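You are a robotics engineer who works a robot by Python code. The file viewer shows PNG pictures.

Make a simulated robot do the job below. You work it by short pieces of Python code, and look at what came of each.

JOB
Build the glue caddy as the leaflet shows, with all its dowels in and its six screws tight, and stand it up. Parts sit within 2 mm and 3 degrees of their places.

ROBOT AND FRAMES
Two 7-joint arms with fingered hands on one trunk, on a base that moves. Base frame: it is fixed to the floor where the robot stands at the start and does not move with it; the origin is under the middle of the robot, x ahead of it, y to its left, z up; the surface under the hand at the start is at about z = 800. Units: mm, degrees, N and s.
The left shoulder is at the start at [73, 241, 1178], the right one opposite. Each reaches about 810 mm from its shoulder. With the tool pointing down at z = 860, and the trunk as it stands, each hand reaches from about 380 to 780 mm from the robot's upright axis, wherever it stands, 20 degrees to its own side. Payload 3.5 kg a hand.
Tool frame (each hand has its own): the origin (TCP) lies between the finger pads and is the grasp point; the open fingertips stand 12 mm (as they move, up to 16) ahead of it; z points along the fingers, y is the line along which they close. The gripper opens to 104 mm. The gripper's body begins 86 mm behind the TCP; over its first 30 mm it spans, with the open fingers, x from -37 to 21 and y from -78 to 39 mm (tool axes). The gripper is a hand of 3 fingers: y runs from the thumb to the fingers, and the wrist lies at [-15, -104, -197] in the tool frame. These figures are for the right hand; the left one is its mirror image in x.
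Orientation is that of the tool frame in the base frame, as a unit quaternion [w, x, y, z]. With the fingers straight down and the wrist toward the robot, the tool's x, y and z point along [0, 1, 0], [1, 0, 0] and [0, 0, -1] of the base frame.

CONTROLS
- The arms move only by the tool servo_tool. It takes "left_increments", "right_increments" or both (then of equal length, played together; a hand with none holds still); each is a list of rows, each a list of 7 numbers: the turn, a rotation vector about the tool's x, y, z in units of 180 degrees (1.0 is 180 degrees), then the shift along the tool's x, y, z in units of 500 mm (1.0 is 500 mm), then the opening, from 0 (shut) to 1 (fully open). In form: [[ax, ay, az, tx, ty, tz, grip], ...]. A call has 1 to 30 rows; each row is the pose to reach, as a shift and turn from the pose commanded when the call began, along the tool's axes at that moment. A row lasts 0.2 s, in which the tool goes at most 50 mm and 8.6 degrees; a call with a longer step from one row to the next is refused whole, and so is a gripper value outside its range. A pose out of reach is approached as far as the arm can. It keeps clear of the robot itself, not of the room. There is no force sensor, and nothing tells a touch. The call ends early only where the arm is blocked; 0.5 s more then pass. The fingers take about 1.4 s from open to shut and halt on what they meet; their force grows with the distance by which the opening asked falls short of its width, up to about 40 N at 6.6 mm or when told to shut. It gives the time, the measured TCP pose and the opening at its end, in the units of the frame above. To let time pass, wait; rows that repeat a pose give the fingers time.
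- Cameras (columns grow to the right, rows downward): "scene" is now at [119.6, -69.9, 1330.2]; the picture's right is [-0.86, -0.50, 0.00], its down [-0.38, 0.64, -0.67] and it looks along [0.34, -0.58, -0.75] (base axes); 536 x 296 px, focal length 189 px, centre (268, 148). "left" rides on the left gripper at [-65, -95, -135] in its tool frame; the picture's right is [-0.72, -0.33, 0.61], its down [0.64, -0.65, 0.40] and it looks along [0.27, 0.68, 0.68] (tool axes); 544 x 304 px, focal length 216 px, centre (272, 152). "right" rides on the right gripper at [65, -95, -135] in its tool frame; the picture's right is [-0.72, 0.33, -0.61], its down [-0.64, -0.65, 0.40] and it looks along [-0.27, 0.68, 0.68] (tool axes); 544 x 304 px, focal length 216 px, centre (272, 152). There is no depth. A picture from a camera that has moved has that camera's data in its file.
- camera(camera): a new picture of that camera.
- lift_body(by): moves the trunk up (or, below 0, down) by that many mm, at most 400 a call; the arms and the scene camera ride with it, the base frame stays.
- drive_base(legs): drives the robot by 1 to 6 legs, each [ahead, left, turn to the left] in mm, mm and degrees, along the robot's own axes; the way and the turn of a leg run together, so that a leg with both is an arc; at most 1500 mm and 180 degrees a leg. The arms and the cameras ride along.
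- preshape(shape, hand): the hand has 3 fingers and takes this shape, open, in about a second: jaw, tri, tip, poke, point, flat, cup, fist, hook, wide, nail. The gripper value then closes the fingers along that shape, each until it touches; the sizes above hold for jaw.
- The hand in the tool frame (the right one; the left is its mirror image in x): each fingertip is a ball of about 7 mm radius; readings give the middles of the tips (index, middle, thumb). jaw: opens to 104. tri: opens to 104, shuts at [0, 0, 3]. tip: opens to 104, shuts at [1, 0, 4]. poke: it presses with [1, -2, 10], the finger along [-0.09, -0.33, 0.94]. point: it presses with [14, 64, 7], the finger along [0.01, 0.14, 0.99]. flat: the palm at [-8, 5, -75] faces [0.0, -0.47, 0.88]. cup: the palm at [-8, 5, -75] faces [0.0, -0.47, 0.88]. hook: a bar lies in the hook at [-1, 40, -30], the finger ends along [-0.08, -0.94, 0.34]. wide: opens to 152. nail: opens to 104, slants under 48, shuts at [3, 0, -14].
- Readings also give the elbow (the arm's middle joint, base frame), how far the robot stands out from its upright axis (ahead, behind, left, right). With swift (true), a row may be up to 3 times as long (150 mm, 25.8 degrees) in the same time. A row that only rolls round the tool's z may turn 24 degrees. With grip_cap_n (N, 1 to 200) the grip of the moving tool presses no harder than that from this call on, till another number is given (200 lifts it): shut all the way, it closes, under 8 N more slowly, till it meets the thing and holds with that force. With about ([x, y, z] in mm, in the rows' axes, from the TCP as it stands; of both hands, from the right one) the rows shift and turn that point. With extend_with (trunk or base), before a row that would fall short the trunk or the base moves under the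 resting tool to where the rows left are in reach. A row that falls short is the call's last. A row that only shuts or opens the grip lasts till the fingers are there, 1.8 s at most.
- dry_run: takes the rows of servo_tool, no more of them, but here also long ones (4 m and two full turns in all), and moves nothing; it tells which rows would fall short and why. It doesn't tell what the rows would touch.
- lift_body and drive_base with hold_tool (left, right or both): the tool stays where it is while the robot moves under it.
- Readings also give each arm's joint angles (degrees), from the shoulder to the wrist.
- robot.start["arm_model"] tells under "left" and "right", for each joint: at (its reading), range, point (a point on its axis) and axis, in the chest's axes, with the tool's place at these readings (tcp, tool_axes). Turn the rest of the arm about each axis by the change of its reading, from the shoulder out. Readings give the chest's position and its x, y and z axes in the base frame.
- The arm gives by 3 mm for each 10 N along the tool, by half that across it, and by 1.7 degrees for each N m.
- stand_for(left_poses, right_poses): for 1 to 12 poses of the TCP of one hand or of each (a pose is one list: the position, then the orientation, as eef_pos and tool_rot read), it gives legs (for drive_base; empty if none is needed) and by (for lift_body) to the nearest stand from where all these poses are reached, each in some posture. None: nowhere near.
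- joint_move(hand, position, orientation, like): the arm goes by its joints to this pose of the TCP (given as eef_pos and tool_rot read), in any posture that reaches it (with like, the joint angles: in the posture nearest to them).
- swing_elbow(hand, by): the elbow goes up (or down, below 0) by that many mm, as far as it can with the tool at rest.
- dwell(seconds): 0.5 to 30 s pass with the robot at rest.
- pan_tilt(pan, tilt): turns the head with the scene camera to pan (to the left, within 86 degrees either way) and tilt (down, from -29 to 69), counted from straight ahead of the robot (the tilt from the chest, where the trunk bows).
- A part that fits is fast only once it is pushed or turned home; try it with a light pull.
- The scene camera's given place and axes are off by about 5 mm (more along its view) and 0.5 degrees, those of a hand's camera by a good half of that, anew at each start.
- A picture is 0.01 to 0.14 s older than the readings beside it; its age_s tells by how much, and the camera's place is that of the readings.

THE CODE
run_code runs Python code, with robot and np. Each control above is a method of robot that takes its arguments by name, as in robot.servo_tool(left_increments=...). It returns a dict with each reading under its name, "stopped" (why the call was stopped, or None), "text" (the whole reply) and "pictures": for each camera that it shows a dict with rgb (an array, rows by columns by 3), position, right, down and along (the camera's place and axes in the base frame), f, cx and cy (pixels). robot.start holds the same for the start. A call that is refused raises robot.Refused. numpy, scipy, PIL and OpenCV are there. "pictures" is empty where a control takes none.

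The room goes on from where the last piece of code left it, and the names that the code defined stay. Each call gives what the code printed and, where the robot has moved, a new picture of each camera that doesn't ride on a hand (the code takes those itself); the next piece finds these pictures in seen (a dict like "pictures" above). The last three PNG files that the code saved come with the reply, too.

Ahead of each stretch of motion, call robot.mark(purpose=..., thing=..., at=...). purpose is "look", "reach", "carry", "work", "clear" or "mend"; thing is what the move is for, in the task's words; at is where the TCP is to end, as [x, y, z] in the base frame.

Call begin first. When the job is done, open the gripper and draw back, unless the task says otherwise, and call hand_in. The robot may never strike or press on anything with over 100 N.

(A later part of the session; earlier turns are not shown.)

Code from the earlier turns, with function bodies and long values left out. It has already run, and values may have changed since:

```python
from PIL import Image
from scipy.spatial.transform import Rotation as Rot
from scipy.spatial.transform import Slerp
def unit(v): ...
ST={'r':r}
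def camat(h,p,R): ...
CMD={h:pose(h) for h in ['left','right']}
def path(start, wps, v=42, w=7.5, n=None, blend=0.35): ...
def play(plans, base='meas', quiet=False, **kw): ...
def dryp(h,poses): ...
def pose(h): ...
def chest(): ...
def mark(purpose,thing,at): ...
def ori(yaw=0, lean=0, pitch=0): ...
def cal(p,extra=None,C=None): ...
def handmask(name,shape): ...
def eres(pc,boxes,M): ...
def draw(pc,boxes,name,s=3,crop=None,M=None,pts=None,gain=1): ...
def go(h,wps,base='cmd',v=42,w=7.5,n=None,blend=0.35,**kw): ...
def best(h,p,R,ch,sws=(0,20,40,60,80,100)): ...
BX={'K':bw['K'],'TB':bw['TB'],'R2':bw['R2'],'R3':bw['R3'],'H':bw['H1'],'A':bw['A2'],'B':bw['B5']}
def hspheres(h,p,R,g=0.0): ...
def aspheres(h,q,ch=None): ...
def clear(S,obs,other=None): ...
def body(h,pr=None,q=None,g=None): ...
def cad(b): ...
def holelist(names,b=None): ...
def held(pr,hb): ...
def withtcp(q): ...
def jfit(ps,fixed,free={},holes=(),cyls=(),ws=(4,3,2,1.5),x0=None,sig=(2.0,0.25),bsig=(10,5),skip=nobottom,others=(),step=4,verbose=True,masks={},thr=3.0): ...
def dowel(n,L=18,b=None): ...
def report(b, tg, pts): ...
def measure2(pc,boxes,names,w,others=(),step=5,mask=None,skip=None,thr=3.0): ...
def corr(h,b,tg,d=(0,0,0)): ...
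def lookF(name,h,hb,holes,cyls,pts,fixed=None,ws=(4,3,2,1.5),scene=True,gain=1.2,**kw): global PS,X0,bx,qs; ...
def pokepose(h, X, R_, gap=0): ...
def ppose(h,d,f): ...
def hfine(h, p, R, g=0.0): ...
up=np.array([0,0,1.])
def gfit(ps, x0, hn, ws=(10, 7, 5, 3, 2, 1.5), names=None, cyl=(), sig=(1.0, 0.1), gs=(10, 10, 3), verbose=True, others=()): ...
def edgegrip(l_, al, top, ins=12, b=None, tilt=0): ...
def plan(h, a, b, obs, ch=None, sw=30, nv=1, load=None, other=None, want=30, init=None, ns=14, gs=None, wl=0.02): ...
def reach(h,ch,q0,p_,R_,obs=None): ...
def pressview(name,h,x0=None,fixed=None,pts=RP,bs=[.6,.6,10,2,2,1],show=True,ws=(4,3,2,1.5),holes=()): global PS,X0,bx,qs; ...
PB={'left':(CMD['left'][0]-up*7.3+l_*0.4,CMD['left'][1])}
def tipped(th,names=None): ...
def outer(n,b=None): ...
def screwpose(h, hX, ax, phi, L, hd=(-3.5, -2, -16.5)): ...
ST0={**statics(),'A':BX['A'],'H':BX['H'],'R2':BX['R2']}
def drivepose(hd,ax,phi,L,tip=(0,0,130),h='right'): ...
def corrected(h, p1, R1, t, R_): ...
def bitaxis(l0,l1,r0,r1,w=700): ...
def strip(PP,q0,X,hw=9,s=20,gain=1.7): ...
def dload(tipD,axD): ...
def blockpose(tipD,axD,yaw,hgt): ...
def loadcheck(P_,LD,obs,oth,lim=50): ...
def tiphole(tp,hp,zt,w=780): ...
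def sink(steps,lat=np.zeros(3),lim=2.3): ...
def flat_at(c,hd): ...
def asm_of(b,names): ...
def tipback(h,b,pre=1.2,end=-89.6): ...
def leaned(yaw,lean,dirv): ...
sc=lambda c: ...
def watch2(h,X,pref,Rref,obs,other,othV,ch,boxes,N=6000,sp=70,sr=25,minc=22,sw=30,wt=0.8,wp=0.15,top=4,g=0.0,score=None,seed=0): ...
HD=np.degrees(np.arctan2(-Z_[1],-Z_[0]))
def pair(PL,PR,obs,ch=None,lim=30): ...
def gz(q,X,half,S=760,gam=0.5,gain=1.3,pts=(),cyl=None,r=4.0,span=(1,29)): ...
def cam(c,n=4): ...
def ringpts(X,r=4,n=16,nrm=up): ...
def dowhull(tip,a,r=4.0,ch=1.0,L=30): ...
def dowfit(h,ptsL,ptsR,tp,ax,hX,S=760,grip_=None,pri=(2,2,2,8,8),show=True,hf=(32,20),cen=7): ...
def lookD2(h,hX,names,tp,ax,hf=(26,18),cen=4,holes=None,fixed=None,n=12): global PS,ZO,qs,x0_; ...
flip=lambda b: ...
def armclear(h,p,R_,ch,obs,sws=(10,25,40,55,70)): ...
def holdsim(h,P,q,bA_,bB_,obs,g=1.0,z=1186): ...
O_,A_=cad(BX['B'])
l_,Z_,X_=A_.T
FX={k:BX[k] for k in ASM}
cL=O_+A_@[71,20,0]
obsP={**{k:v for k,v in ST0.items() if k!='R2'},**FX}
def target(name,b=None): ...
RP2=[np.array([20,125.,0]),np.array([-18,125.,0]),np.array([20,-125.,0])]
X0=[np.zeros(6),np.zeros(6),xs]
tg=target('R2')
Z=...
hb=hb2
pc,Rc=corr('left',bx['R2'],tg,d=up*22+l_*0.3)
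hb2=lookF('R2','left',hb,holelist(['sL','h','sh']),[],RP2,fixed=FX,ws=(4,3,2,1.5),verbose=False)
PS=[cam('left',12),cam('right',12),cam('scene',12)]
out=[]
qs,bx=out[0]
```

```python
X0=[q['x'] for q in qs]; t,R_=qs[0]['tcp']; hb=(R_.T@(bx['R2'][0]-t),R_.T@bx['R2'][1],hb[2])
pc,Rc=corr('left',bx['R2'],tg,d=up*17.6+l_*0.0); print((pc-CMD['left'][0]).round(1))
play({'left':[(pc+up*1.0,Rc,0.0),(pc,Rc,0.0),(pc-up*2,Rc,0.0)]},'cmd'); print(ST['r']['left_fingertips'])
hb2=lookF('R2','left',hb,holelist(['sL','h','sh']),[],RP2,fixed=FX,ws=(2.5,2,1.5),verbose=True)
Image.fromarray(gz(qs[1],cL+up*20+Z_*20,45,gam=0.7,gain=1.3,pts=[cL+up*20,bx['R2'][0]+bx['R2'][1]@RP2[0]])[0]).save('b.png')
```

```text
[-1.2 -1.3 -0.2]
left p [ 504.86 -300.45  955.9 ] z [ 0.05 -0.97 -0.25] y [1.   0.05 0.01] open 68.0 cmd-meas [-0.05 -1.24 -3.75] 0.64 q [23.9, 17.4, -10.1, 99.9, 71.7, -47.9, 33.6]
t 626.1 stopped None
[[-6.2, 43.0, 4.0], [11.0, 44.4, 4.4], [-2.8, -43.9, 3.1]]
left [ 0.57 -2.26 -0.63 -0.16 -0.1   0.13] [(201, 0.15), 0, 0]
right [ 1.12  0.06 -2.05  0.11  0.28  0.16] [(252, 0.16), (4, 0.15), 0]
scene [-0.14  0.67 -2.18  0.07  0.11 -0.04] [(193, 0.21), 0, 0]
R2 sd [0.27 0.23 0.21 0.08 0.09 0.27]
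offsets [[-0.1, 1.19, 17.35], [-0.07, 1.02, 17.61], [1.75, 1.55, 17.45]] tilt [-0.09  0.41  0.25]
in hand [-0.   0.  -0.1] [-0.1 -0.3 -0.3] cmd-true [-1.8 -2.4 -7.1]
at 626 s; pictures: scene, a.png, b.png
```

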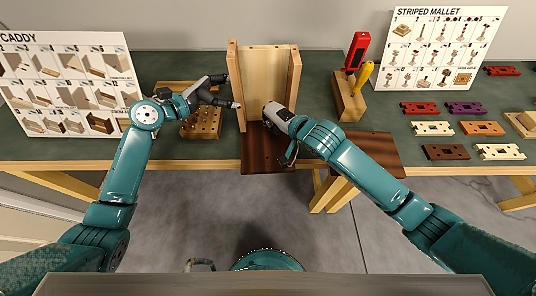

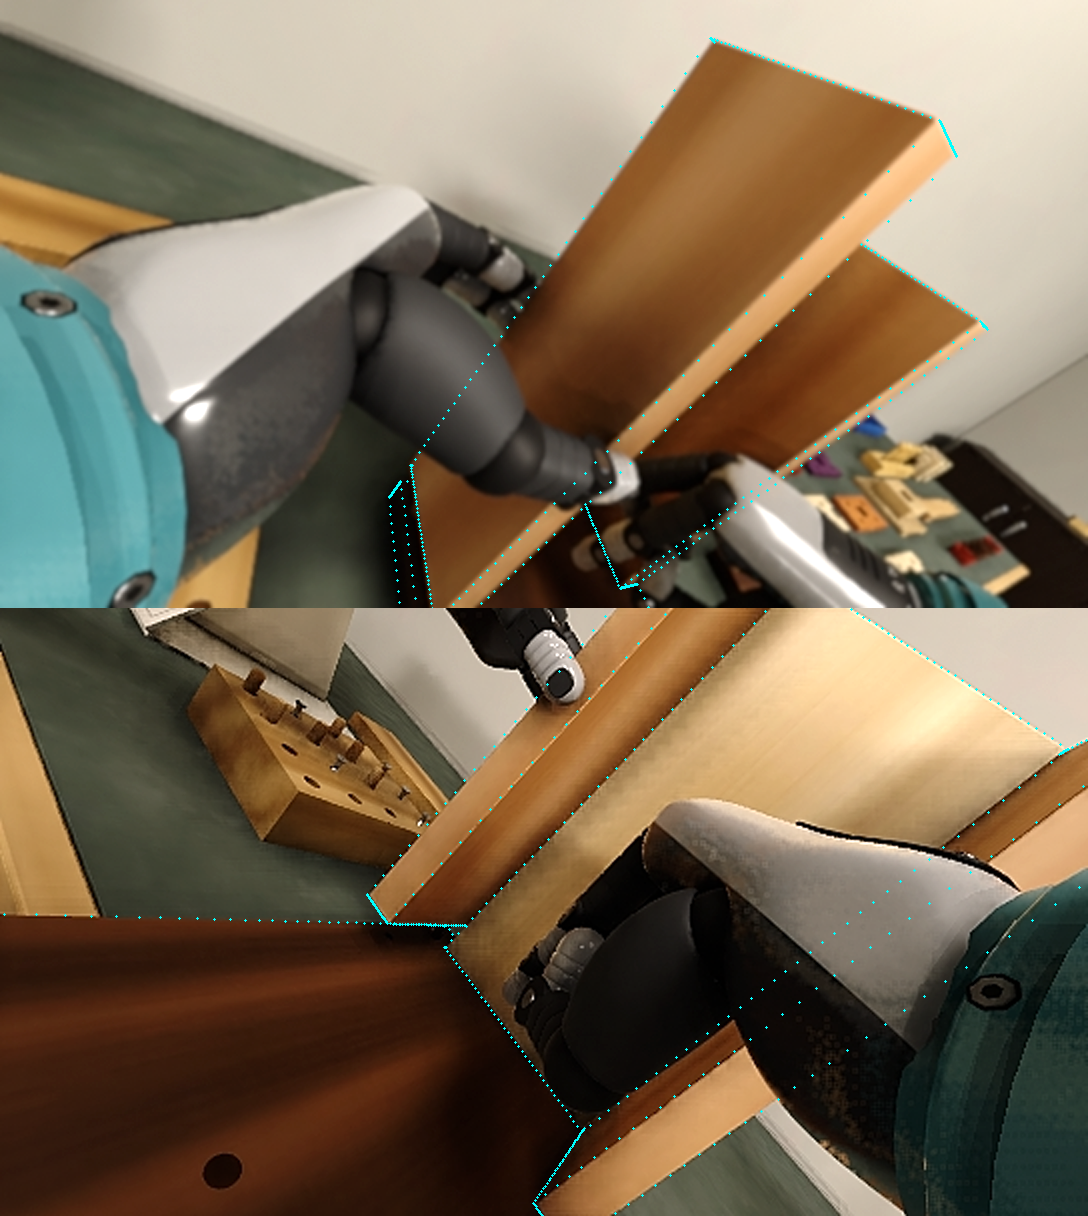

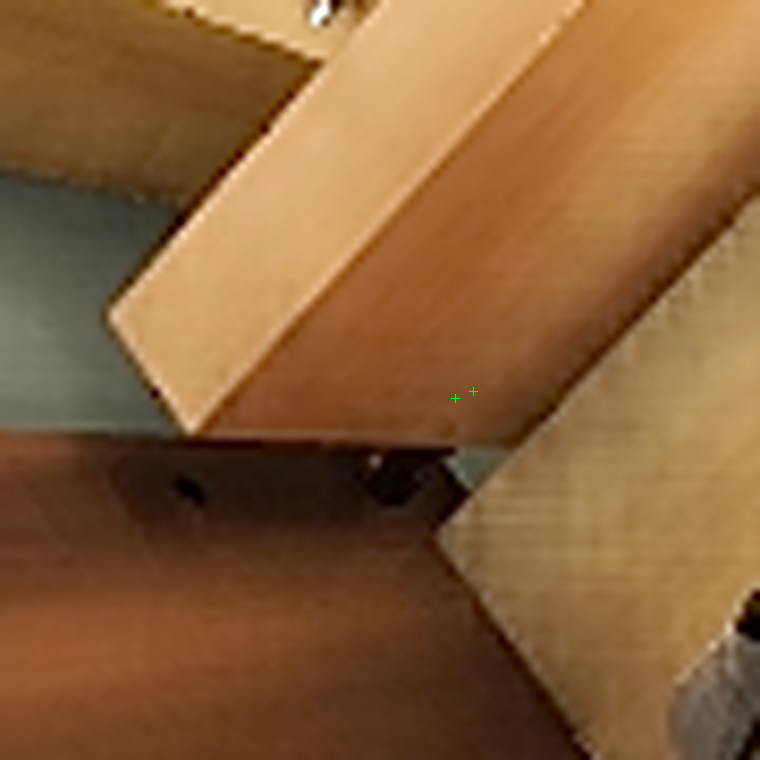

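```python
hb=hb2; BX['R2']=bx['R2']; top=BX['R2'][0]+BX['R2'][1]@RP2[2]; Rk=ori(HD+25,0,10)
pk_=pokepose('right',top,Rk,gap=0); print(top,pk_)
obs8={**obsP,'R2':BX['R2']}; pr,Rr=CMD['right']; oth=body('left')
V=plan('right',(pr,Rr,0),(pk_+up*25+Z_*10,Rk,0),obs8,nv=2,other=oth,want=28,init=[(np.array([425,-385,960.]),ori(30,0,28),0),(np.array([440,-360,1115.]),ori(28,0,18),0)])
PR=path((pr,Rr,0),V+[(pk_+up*7,Rk,0)]); m,W_=pair([(*CMD['left'],0.7)],PR,obs8); dryp('right',PR)
if m>15 and min(v[0] for k,v in W_.items() if k[0]=='R' and k[1]!='R2')>8:
    mark('work','left rail',pk_-up*17); play({'right':PR},'cmd')
    ball=pressview('R2','right',x0=[X0[0],np.zeros(6),X0[2]],pts=RP2,ws=(3,2,1.5))
```

```text
[ 526.48 -303.83 1085.65] [ 527.71 -305.22 1095.48]
via [([426.0, -383.0, 960.0], 0), ([446.0, -356.0, 1139.0], 0)] viol 0.1
apart [47, 48, 56, 65, 86, 116, 145, 147, 140, 130, 116] ikerr 0.0 jm 40 13 {('L', 'F'): (1, 10), ('L', 'R2'): (-6, 0), ('R', 'F'): (24, 10), ('R', 'R3'): (27, 0), ('R', 'R2'): (6, 10)}
every row is in reach
right fingertips at the last pose, as now bent (base frame): [[381.0, -476.0, 1098.0], [370.0, -489.0, 1147.0], [370.0, -474.0, 1141.0]]
right p [ 529.85 -305.18 1102.  ] z [ 0.15  0.09 -0.98] y [0.87 0.46 0.17] open 0.1 cmd-meas [-2.15 -0.04  0.48] 0.28 q [89.0, 2.6, -58.5, 83.6, 43.3, -83.8, 39.7]
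t 629.3 stopped None
offsets [[-0.24, -0.07, 16.15], [-0.2, -0.01, 16.3], [0.81, 1.03, 16.26]] tilt [-0.26  0.23 -0.1 ]
[2.1, -0.4, 2.5] ball in board [  22.2 -141.8    0.5] cmd-true [-1.   0.4 -1.1] cmd-meas [-2.1 -0.   0.5]
at 629 s; pictures: scene, a.png
```

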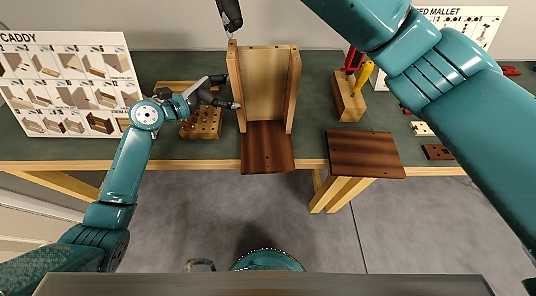

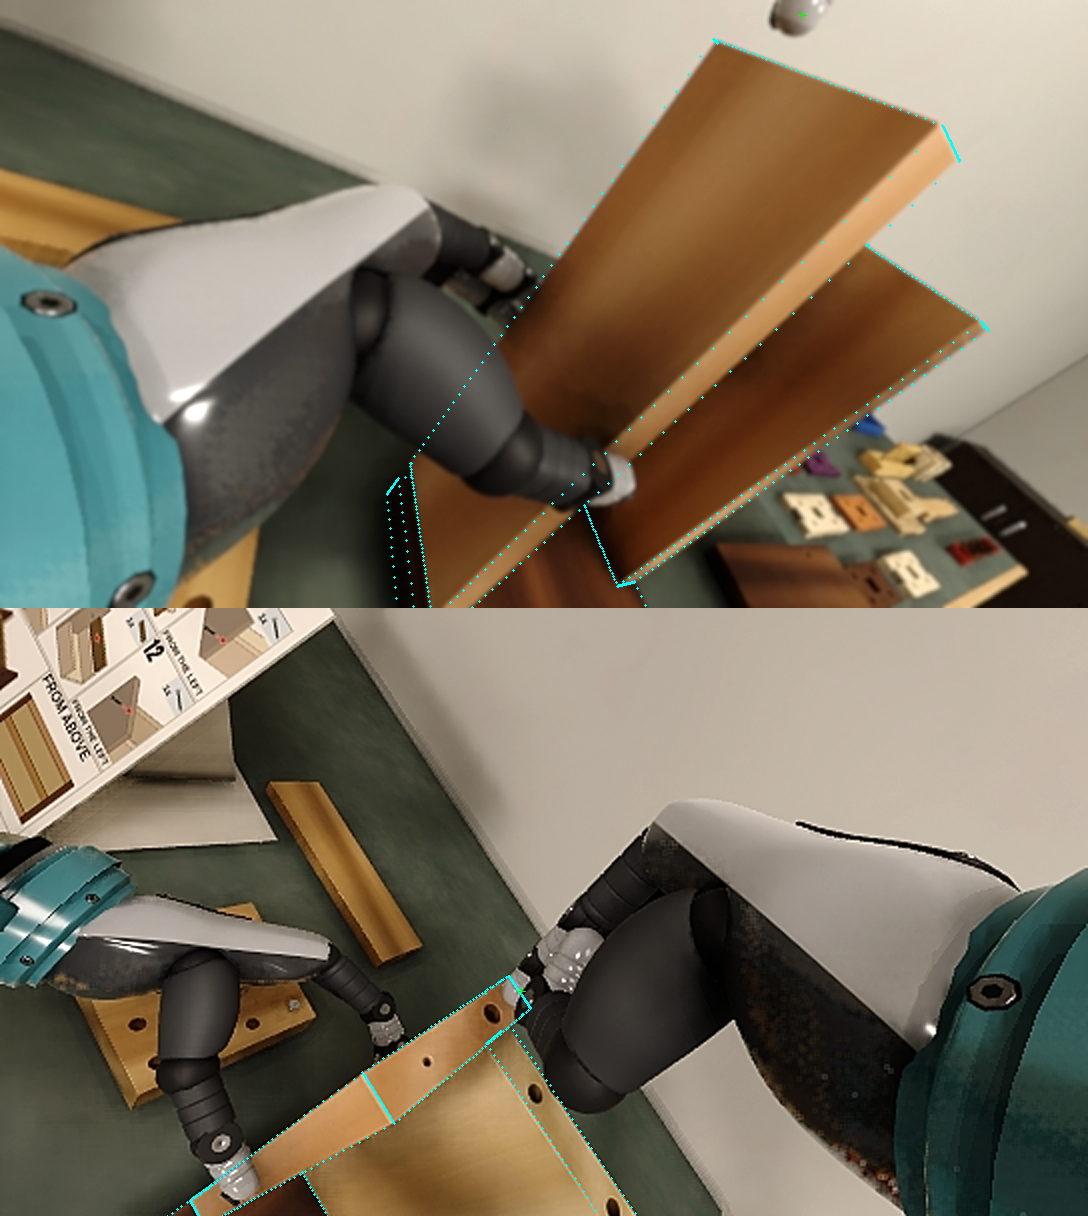

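```python
b_=bx['R2']; BX['R2']=b_; bb=b_[1].T@(ball-b_[0]); PB['right']=(CMD['right'][0]+b_[1]@np.array([20-bb[0],(-125-5.7)-bb[1],-bb[2]]),CMD['right'][1]); print(PB['right'][0])
pl,Rl=CMD['left']
play({'right':[ppose('right',-3,0),ppose('right',0,0),ppose('right',1,16),ppose('right',3,28),ppose('right',4.5,38)],'left':[(pl+up*z,Rl,0.0) for z in (0,0,1,0,-1)]},'cmd')
ball=pressview('R2','right',x0=X0,pts=RP2,ws=(6,4,3,2,1.5))
```

```text
[ 525.52 -305.83 1091.43]
right p [ 526.12 -305.8  1086.8 ] z [ 0.17  0.09 -0.98] y [0.87 0.46 0.19] open 0.1 cmd-meas [ -1.77  -0.65 -12.08] 1.03 q [86.4, 3.7, -59.3, 86.1, 41.2, -82.5, 40.9]
left p [ 504.22 -300.48  952.3 ] z [ 0.04 -0.97 -0.25] y [ 1.    0.05 -0.  ] open 69.1 cmd-meas [ 0.58 -1.2  -1.15] 0.3 q [23.6, 17.4, -10.2, 99.6, 71.3, -48.1, 34.0]
t 630.8 stopped None
offsets [[-0.95, 0.26, 14.27], [-0.91, 0.85, 14.32], [-0.51, 0.8, 14.39]] tilt [-0.14  0.09 -0.91]
[1.4, -2.7, 2.1] ball in board [  20.  -126.9   -1.7] cmd-true [ -2.7   0.1 -12.2] cmd-meas [ -1.8  -0.7 -12.1]
at 631 s; pictures: scene, a.png
```

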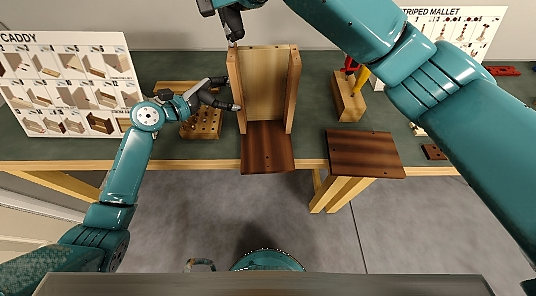

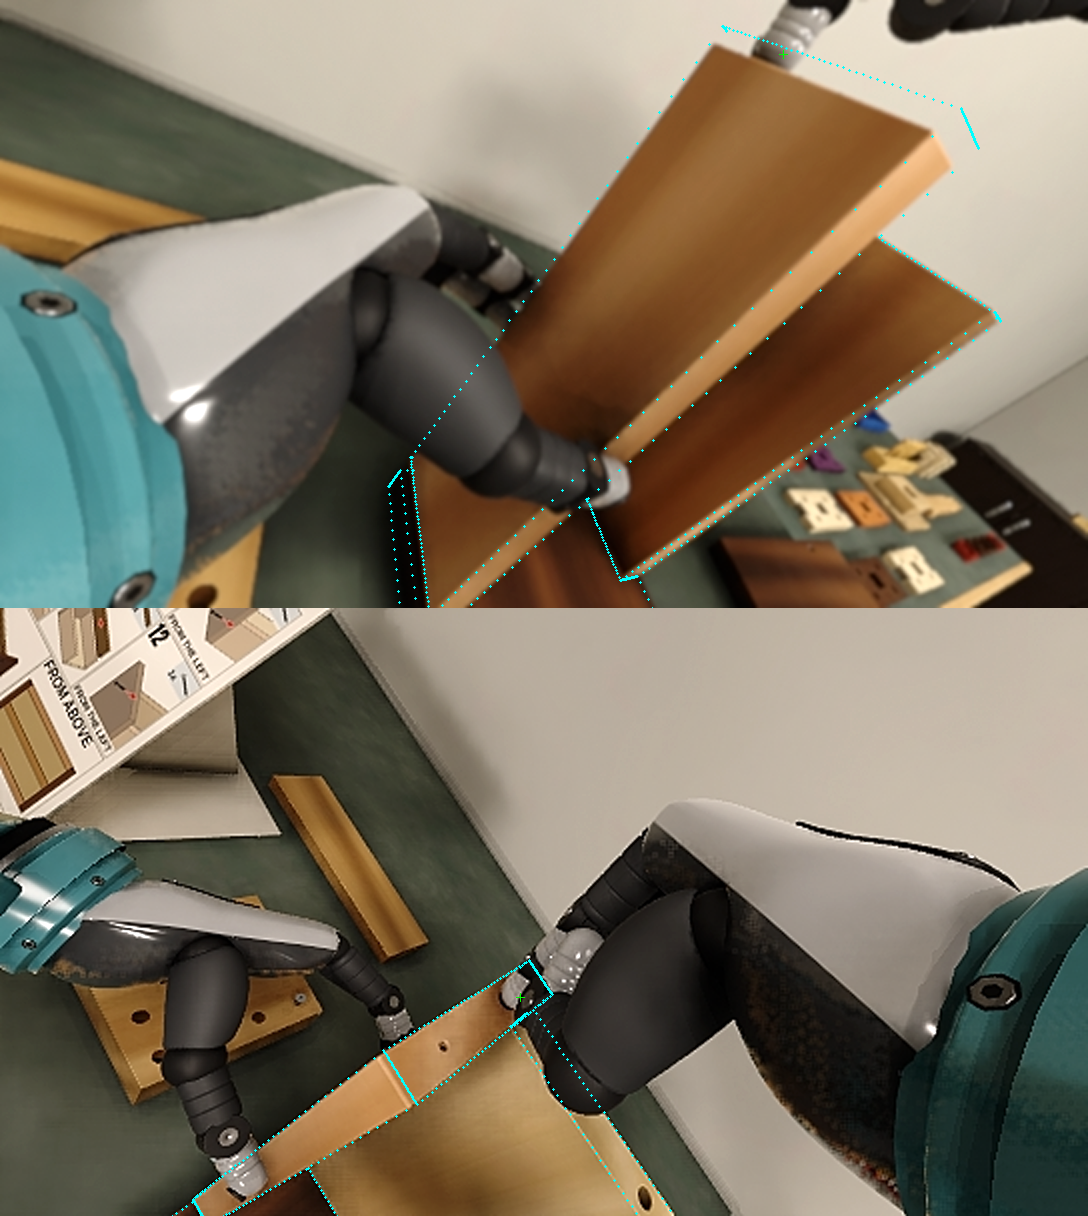

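```python
BX['R2']=(b_[0]-up*4.8,b_[1],b_[2]); ball=pressview('R2','right',x0=X0,pts=RP2,ws=(3,2,1.5),show=False)
pl,Rl=CMD['left']
play({'right':[ppose('right',7,48),ppose('right',9.5,57),ppose('right',12,66)],'left':[(pl+up*z,Rl,0.0) for z in (-1.5,-3.5,-6)]},'cmd')
dz=PB['right'][0][2]-pose('right')[0][2]; print(dz)
BX['R2']=(b_[0]-up*dz,b_[1],b_[2]); ball=pressview('R2','right',x0=X0,pts=RP2,ws=(4,3,2,1.5))
```

```text
offsets [[-0.48, 0.55, 11.07], [-0.44, 0.76, 11.06], [-0.47, 1.58, 11.18]] tilt [-0.25 -0.01 -0.32]
[1.4, -2.7, 2.1] ball in board [  20.1 -129.9   -2.3] cmd-true [ -2.8  -0.1 -12. ] cmd-meas [ -1.8  -0.7 -12.1]
right p [ 525.76 -305.72 1079.2 ] z [ 0.18  0.1  -0.98] y [0.87 0.46 0.2 ] open 0.1 cmd-meas [ -2.29  -1.19 -20.24] 1.85 q [85.1, 4.2, -59.7, 87.4, 39.9, -81.7, 41.5]
left p [ 502.29 -301.57  944.8 ] z [ 0.04 -0.97 -0.25] y [ 1.    0.05 -0.01] open 68.6 cmd-meas [ 2.51 -0.11  0.35] 0.43 q [23.3, 17.3, -10.3, 98.7, 71.9, -47.6, 32.7]
t 631.8 stopped None
12.23308433745433
offsets [[-0.13, 1.53, 3.69], [-0.09, 1.33, 3.62], [-0.5, 2.37, 3.8]] tilt [-0.2  -0.1   0.29]
[2.3, -1.3, 1.6] ball in board [  19.6 -131.9   -1.7] cmd-true [ -2.3  -0.5 -21.6] cmd-meas [ -2.3  -1.2 -20.2]
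at 632 s; pictures: scene, a.png
```

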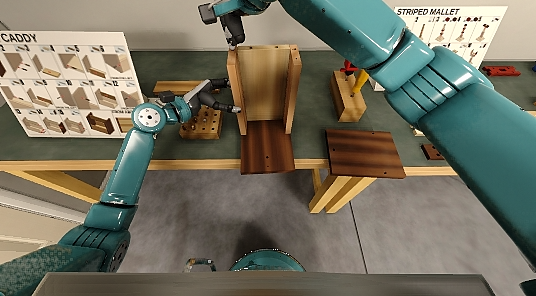

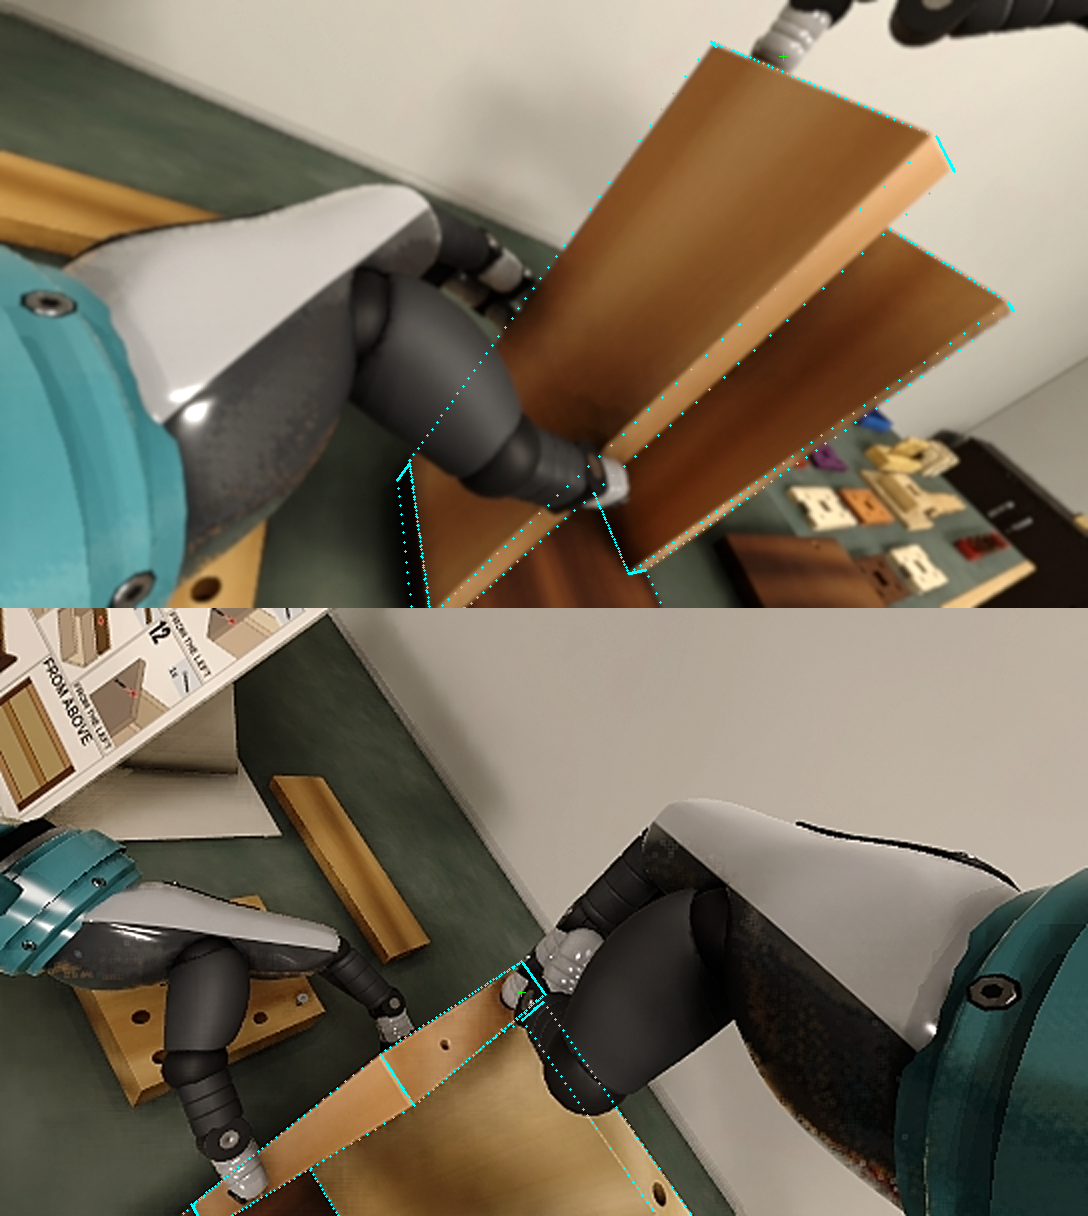

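```python
pl,Rl=CMD['left']
play({'right':[ppose('right',14,74),ppose('right',15.7,79),ppose('right',16.2,80)],'left':[(pl+up*z+Z_*0.8,Rl,0.0) for z in (-2.5,-5,-6)]},'cmd')
dz=PB['right'][0][2]-pose('right')[0][2]; print(dz)
BX['R2']=(b_[0]-up*min(dz,16.2),b_[1],b_[2]); ball=pressview('R2','right',x0=X0,pts=RP2,ws=(3,2,1.5))
```

```text
right p [ 524.68 -306.8  1075.3 ] z [ 0.18  0.11 -0.98] y [0.86 0.46 0.21] open 0.1 cmd-meas [ -1.64  -0.34 -24.67] 2.37 q [84.4, 4.6, -59.8, 88.2, 39.3, -81.1, 41.8]
left p [ 503.26 -301.3   942.2 ] z [ 0.05 -0.97 -0.25] y [1.   0.05 0.  ] open 68.5 cmd-meas [ 0.75 -0.43 -3.05] 0.33 q [23.0, 17.1, -10.3, 98.0, 72.7, -47.1, 31.3]
t 632.9 stopped None
16.13308433745442
offsets [[0.05, 0.08, 0.27], [0.09, 0.2, 0.17], [-0.48, 1.7, 0.38]] tilt [-0.38 -0.14 -0.19]
[2.0, -1.6, 3.1] ball in board [  18.8 -130.1   -1.8] cmd-true [ -1.8  -0.2 -26.3] cmd-meas [ -1.6  -0.3 -24.7]
at 633 s; pictures: scene, a.png
```

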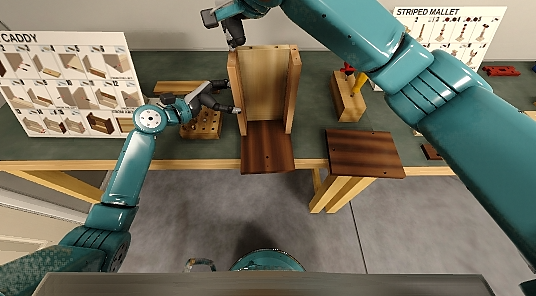

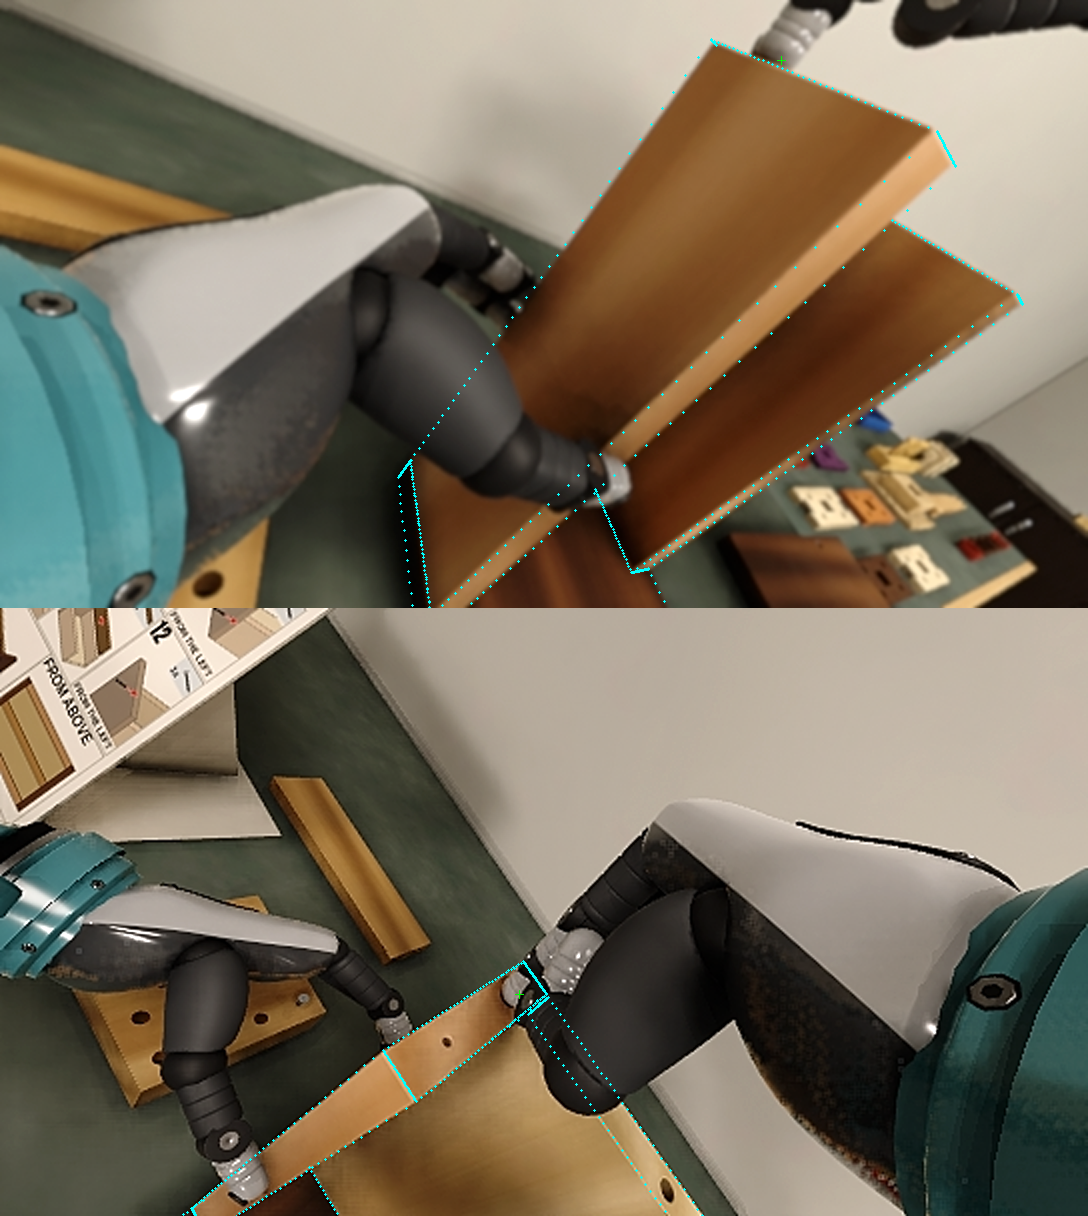

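```python
pl,Rl=CMD['left']; pm=pose('left')[0]
mark('clear','left rail',PB['right'][0]+up*10)
play({'right':[ppose('right',16,45),ppose('right',15,10),ppose('right',5,0),ppose('right',-10,0)],'left':[(pm-up*1,Rl,0.0),(pm,Rl,0.0),(pm,Rl,0.5),(pm,Rl,0.95)]},'cmd',grip_cap_n=200)
BX['R2']=target('R2'); ball=pressview('R2','right',x0=X0,pts=RP2,ws=(4,3,2,1.5),holes=[(O_+A_@[30,9,250],up,4.0),(O_+A_@[-30,9,250],up,4.0)])
Image.fromarray(gz(qs[1],O_+A_@[62,25,250],50,gam=0.9,gain=1.1,pts=[O_+A_@p for p in ([71,20,250],[71,58,250],[30,9,250],[62,0,250],[62,18,250],[80,0,250],[80,80,250],[62,80,250])])[0]).save('b.png'); print(ST['r']['left_opening'])
```

```text
right p [ 526.82 -305.41 1101.5 ] z [ 0.15  0.08 -0.98] y [0.87 0.46 0.17] open 0.1 cmd-meas [-1.31 -0.42 -0.07] 0.19 q [88.3, 2.4, -57.9, 84.4, 42.6, -84.6, 39.6]
left p [ 503.79 -301.3   942.3 ] z [ 0.04 -0.97 -0.25] y [1.   0.04 0.  ] open 95.8 cmd-meas [-0.54  0.   -0.1 ] 0.13 q [23.0, 17.2, -10.3, 98.3, 72.9, -47.3, 31.1]
t 635.1 stopped None
offsets [[-0.06, -0.05, -0.05], [-0.06, 0.26, -0.05], [-0.07, 1.11, -0.05]] tilt [-0.27 -0.   -0.46]
[3.3, -1.7, 2.7] ball in board [  19.1 -156.6    0.4] cmd-true [-0.9  0.4 -1.2] cmd-meas [-1.3 -0.4 -0.1]
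95.8
at 635 s; pictures: scene, a.png, b.png
```

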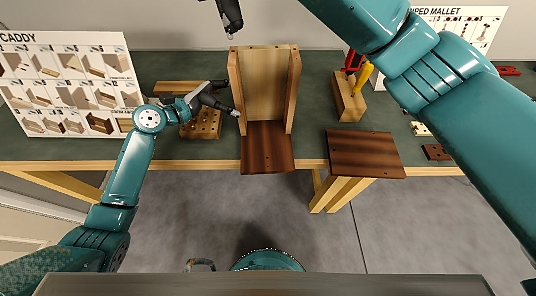

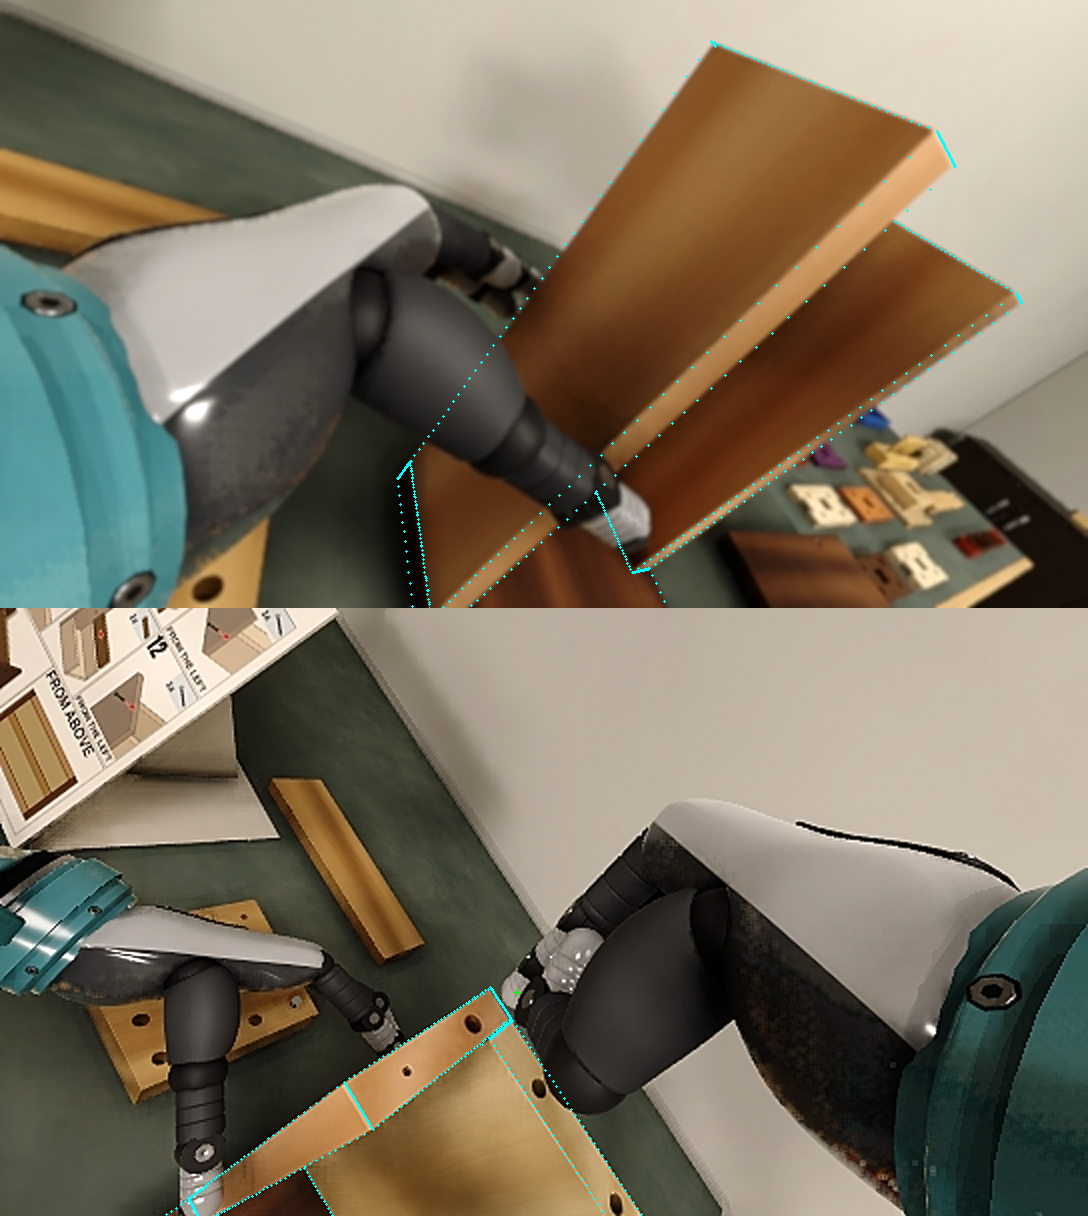

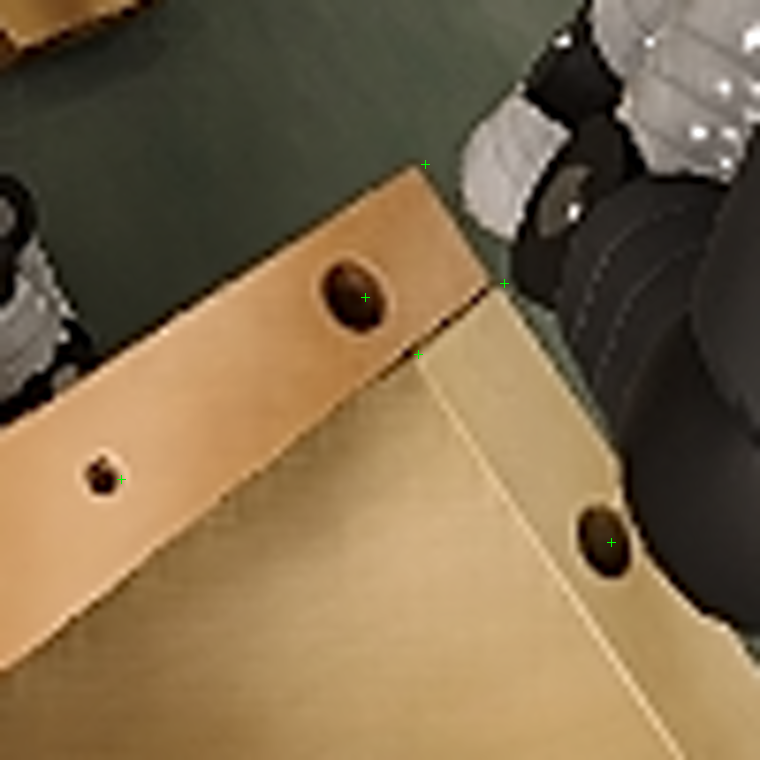

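```python
ASM=['B','F','R3','R2']; BX['R2']=target('R2'); FX={k:BX[k] for k in ASM}; ST0.pop('R2',None)
Bf=BX['B']; TU=tipped(90); hXp,axp=outer('sL',TU['B']); print(hXp,axp)
obsU={**ST0,**TU}; ch=chest(); ql=np.array(ST['r']['left_joint angles']); qr=np.array(ST['r']['right_joint angles'])
for phi in (35,45,55):
    for L in (45,20):
        S_=screwpose('left',hXp,axp,phi,L); print(phi,L,S_[0].round(0),{k:round(v) for k,v in clear(hfine('left',*S_,0.1),obsU).items() if v<45},end='')
    q=reach('left',ch,ql,*S_,obsU)
for phi in (38,50):
    D_=drivepose(hXp,axp,phi,0,tip=(-1,-15,146)); print(phi,D_[0].round(0),{k:round(v) for k,v in clear(hfine('right',*D_,0.35),obsU).items() if v<45},end=''); q=reach('right',ch,np.array([19,36,-48,119,18,-31,-105.]),*D_,obsU)
G_=edgegrip(52,0,'fingers',ins=82,b=TU['B']); qG=reach('left',ch,ql,*G_,obsU)
S_=screwpose('left',hXp,axp,40,30); qS=reach('left',ch,ql,*S_,obsU); othS=np.vstack([hspheres('left',*S_,0.2),aspheres('left',qS,ch)])
camL=camat('left',*S_)['position']; print(camL)
obsW={**obsU}
for th in (0,20,40,60,80): obsW.update({k+str(th):v for k,v in tipped(th).items()})
sc=lambda c:100*abs(unit(hXp-c['position'])@axp)
Wp=watch2('right',[hXp-axp*2,hXp-axp*14],np.array([600,-480,870.]),ori(10,0,35),obsW,othS,othS[3:],ch,list(TU.values()),wt=0.8,score=sc,minc=18,N=6000)
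```

```text
[ 544.79 -304.45  858.2 ] [ 1.    0.05 -0.  ]
35 45 [ 517. -310.  860.] {'table': 20, 'B': 18, 'F': 44, 'R2': 36}35 20 [ 541. -308.  860.] {'table': 20, 'Kp': 43, 'B': -7, 'F': 26, 'R2': 11}  q [ 10. -22.   6.  96.  41. -43. 171.] jm 1 err 24.2 elbow [  60. -253.  903.] {}
45 45 [ 517. -310.  859.] {'table': 16, 'B': 18, 'F': 44, 'R2': 36}45 20 [ 541. -309.  859.] {'table': 16, 'B': -7, 'F': 26, 'R2': 11}  q [ 10. -22.   5.  98.  32. -44. 171.] jm 1 err 27.8 elbow [  60. -254.  903.] {}
55 45 [ 517. -310.  859.] {'table': 14, 'B': 18, 'F': 44, 'R2': 36}55 20 [ 541. -309.  859.] {'table': 14, 'B': -7, 'F': 25, 'R2': 11}  q [ 10. -22.   3.  99.  21. -45. 171.] jm 1 err 31.0 elbow [  61. -255.  904.] {}
38 [ 398. -301.  848.] {'table': 9}  q [   4.   -2.  -49.  106.  -26.  -39. -100.] jm 21 err 0.0 elbow [  21. -590.  882.] {}
50 [ 399. -303.  846.] {'table': 2}  q [  10.   -1.  -55.  105.  -30.  -51. -101.] jm 22 err 0.0 elbow [  46. -593.  882.] {}
  q [ 61.   8. -46.  86.  15. -93.  47.] jm 22 err 0.0 elbow [ 276. -123. 1016.] {}
  q [  8. -22.   5.  99.  37. -43. 171.] jm 1 err 26.4 elbow [  50. -254.  902.] {}
[ 391.24 -202.77  872.57]
296 tcp [ 602. -491.  842.] z [ 0.25  0.32 -0.91] y [0.88 0.31 0.35] cam [ 458. -504.  946.] dist 232 turn 24
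297 tcp [ 603. -493.  876.] z [ 0.41  0.21 -0.89] y [0.8  0.38 0.46] cam [ 443. -497.  953.] dist 234 turn 17
301 tcp [ 600. -490.  863.] z [ 0.25  0.33 -0.91] y [0.89 0.29 0.35] cam [ 457. -502.  968.] dist 240 turn 24
301 tcp [ 598. -493.  835.] z [ 0.27  0.34 -0.9 ] y [0.88 0.29 0.37] cam [ 452. -508.  936.] dist 233 turn 23
at 635 s; pictures: none, as the robot has not moved
```

```python
for phi in (35,45): print(best('left',*screwpose('left',hXp,axp,phi,30),ch)[:3])
S_=screwpose('left',hXp,axp,38,30); qS=best('left',*S_,ch)[0][2]; othS=np.vstack([hspheres('left',*S_,0.2),aspheres('left',qS,ch)]); print(clear(othS,obsU))
camL=camat('left',*S_)['position']; dL=unit(hXp-camL)
sc=lambda c:100*abs(unit(hXp-c['position'])@dL)+40*abs(unit(hXp-c['position'])@axp)
Wp=watch2('right',[hXp-axp*2,hXp-axp*12],np.array([510,-420,880.]),ori(25,0,35),obsU,othS,othS[:0] if False else othS[3:],ch,list(TU.values()),wt=0.6,score=sc,minc=18,N=8000)
for W_ in Wp[:2]: reach('right',ch,qr,*W_,obsU)
```

```text
[(42, 40, array([ 28.,  24., -48., 102.,  -5., -34., -81.])), (42, 60, array([ 42.,  32., -68., 102., -16., -37., -53.])), (42, 80, array([ 60.,  35., -91., 102., -22., -42., -29.]))]
[(41, 40, array([ 30.,  23., -50., 103.,  -5., -43., -88.])), (41, 60, array([ 45.,  31., -70., 103., -10., -45., -65.])), (41, 80, array([ 62.,  33., -92., 103., -13., -49., -43.]))]
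{'table': np.float64(20.92398144298356), 'wall': np.float64(435.4713654076278), 'leaflet': np.float64(185.39233951824198), 'leafbase': np.float64(183.3196009526638), 'strut': np.float64(300.0940572141131), 'Kp': np.float64(46.59477583769157), 'TB': np.float64(282.622435075433), 'yellow': np.float64(307.6189503787429), 'red': np.float64(321.9753777770472), 'leaf2': np.float64(445.67170516965547), 'A': np.float64(221.8940116995449), 'H': np.float64(177.20700134742725), 'B': np.float64(1.499999999999968), 'F': np.float64(29.904310123090504), 'R3': np.float64(94.93493200666246), 'R2': np.float64(19.600787683097554)}
268 tcp [ 587. -488.  845.] z [ 0.46  0.3  -0.84] y [0.83 0.17 0.52] cam [ 426. -483.  920.] dist 220 turn 12
268 tcp [ 591. -491.  864.] z [ 0.52  0.24 -0.82] y [0.78 0.27 0.57] cam [ 424. -487.  925.] dist 225 turn 5
269 tcp [ 590. -493.  851.] z [ 0.46  0.27 -0.84] y [0.82 0.23 0.52] cam [ 427. -489.  923.] dist 225 turn 9
269 tcp [ 590. -488.  844.] z [ 0.5   0.34 -0.8 ] y [0.8  0.18 0.58] cam [ 425. -490.  909.] dist 223 turn 12
  q [ 43.  29. -52.  88.   3. -29.  55.] jm 52 err 0.0 elbow [ 193. -752.  968.] {}
  q [ 45.  31. -53.  91.   1. -30.  52.] jm 53 err 0.0 elbow [ 198. -758.  976.] {}
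at 635 s; pictures: none, as the robot has not moved
```

```python
WRs=(Wp[2][0]+[0,-16,12],Wp[2][1]); obs9={**ST0,**FX}
pl,Rl=CMD['left']; pr,Rr=CMD['right']; g=edgegrip(30,-55,'fingers',ins=17,b=Bf); O_,A_=cad(Bf); l_,Z_,X_=A_.T
l1=(pl+l_*42+up*4,Rl,0.95); preG=(g[0]+Z_*42+up*2,g[1],0.45)
VL=plan('left',l1,preG,obs9,nv=2,want=28,init=[(np.array([420,-240,915.]),Slerp([0,1],Rot.from_matrix([Rl,g[1]]))(0.35).as_matrix(),0.7),(np.array([325,-300,840.]),Slerp([0,1],Rot.from_matrix([Rl,g[1]]))(0.8).as_matrix(),0.5)])
VR=plan('right',(pr+up*12,Rr,0),(*WRs,0),obs9,nv=2,want=30,init=[(np.array([540,-470,1115.]),Rr,0),(np.array([570,-530,980.]),ori(18,5,25),0)])
PL=path((pl,Rl,0.95),[l1]+VL+[(g[0]+up*1.5,g[1],0.42)]); PR=path((pr,Rr,0),VR); print(len(PL),len(PR)); PR=path((pr,Rr,0),VR,n=len(PL))
m,W_=pair(PL,PR,obs9); dryp('left',PL); dryp('right',PR); print([round(min(clear(hfine('left',*x),obs9).values())) for x in PL])
```

```text
via [([415.0, -233.0, 915.0], 0), ([292.0, -291.0, 826.0], 1)] viol 0.1
via [([548.0, -478.0, 1128.0], 0), ([573.0, -540.0, 986.0], 0)] viol 0.0
16 12
apart [140, 159, 184, 216, 251, 279, 299, 312, 319, 312, 303, 284, 250, 212, 174, 157] ikerr 0.0 jm 9 52 {('L', 'table'): (9, 15), ('L', 'B'): (11, 15), ('L', 'F'): (26, 0), ('L', 'R2'): (11, 0), ('R', 'F'): (25, 0), ('R', 'R3'): (28, 7), ('R', 'R2'): (26, 0)}
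every row is in reach
left fingertips at the last pose, as now bent (base frame): [[193.0, -467.0, 867.0], [210.0, -462.0, 867.0], [198.0, -464.0, 754.0]]
every row is in reach
right fingertips at the last pose, as now bent (base frame): [[361.0, -688.0, 861.0], [333.0, -704.0, 900.0], [337.0, -688.0, 897.0]]
[11, 29, 36, 43, 50, 53, 61, 52, 35, 28, 36, 34, 28, 22, 11, 9]
at 635 s; pictures: scene
```

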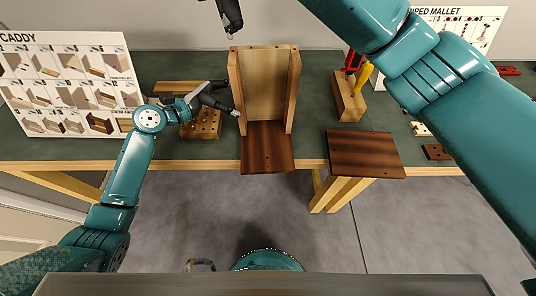

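```python
mark('reach','glue caddy',g[0])
play({'left':PL,'right':PR},'cmd')
PS=[cam('left',6),cam('right',6),cam('scene',6)]
res=gfit(PS,[np.zeros(6),np.zeros(6),X0[2]],[],ws=(4,3,2,1.5),sig=(1.5,0.15)); FX={k:BX[k] for k in ASM}
q=withtcp(cal(PS[0],res[0])); t,R_=q['tcp']; O_,A_=cad(BX['B']); print('tcp in caddy',(A_.T@(t-O_)).round(1),np.round(res,2),ST['r']['left_fingertips'])
Image.fromarray(np.vstack([draw(q,FX,None,2),draw(cal(PS[1],res[1]),FX,None,2)])).save('a.png')
```

```text
left p [ 355.03 -356.11  811.1 ] z [ 0.61 -0.79  0.  ] y [-0. -0.  1.] open 43.1 cmd-meas [-0.91  0.94 -0.4 ] 0.42 q [4.4, -1.6, -7.8, 60.8, 143.9, -80.6, -144.4]
right p [ 589.64 -508.88  862.  ] z [ 0.47  0.27 -0.84] y [0.82 0.23 0.53] open 0.1 cmd-meas [0.06 0.04 0.55] 0.21 q [41.3, 30.3, -45.2, 90.8, 13.1, -30.7, 39.8]
t 639.4 stopped None
assembly moved [-0.74  0.57  0.46] now [ 442.78 -380.1   809.2 ] [  0.   -0.  -86.6]
tcp in caddy [ 29.2 189.5 -10.5] [[-0.23 -0.32 -0.21  0.02 -0.04  0.01]
 [-0.56  1.03 -0.08 -0.01  0.08  0.08]
 [ 1.67 -0.53 -0.57 -0.03 -0.1  -0.14]] [[-6.0, 29.3, 4.3], [10.3, 29.8, 4.1], [-1.0, -29.7, 3.6]]
at 639 s; pictures: scene, a.png
```

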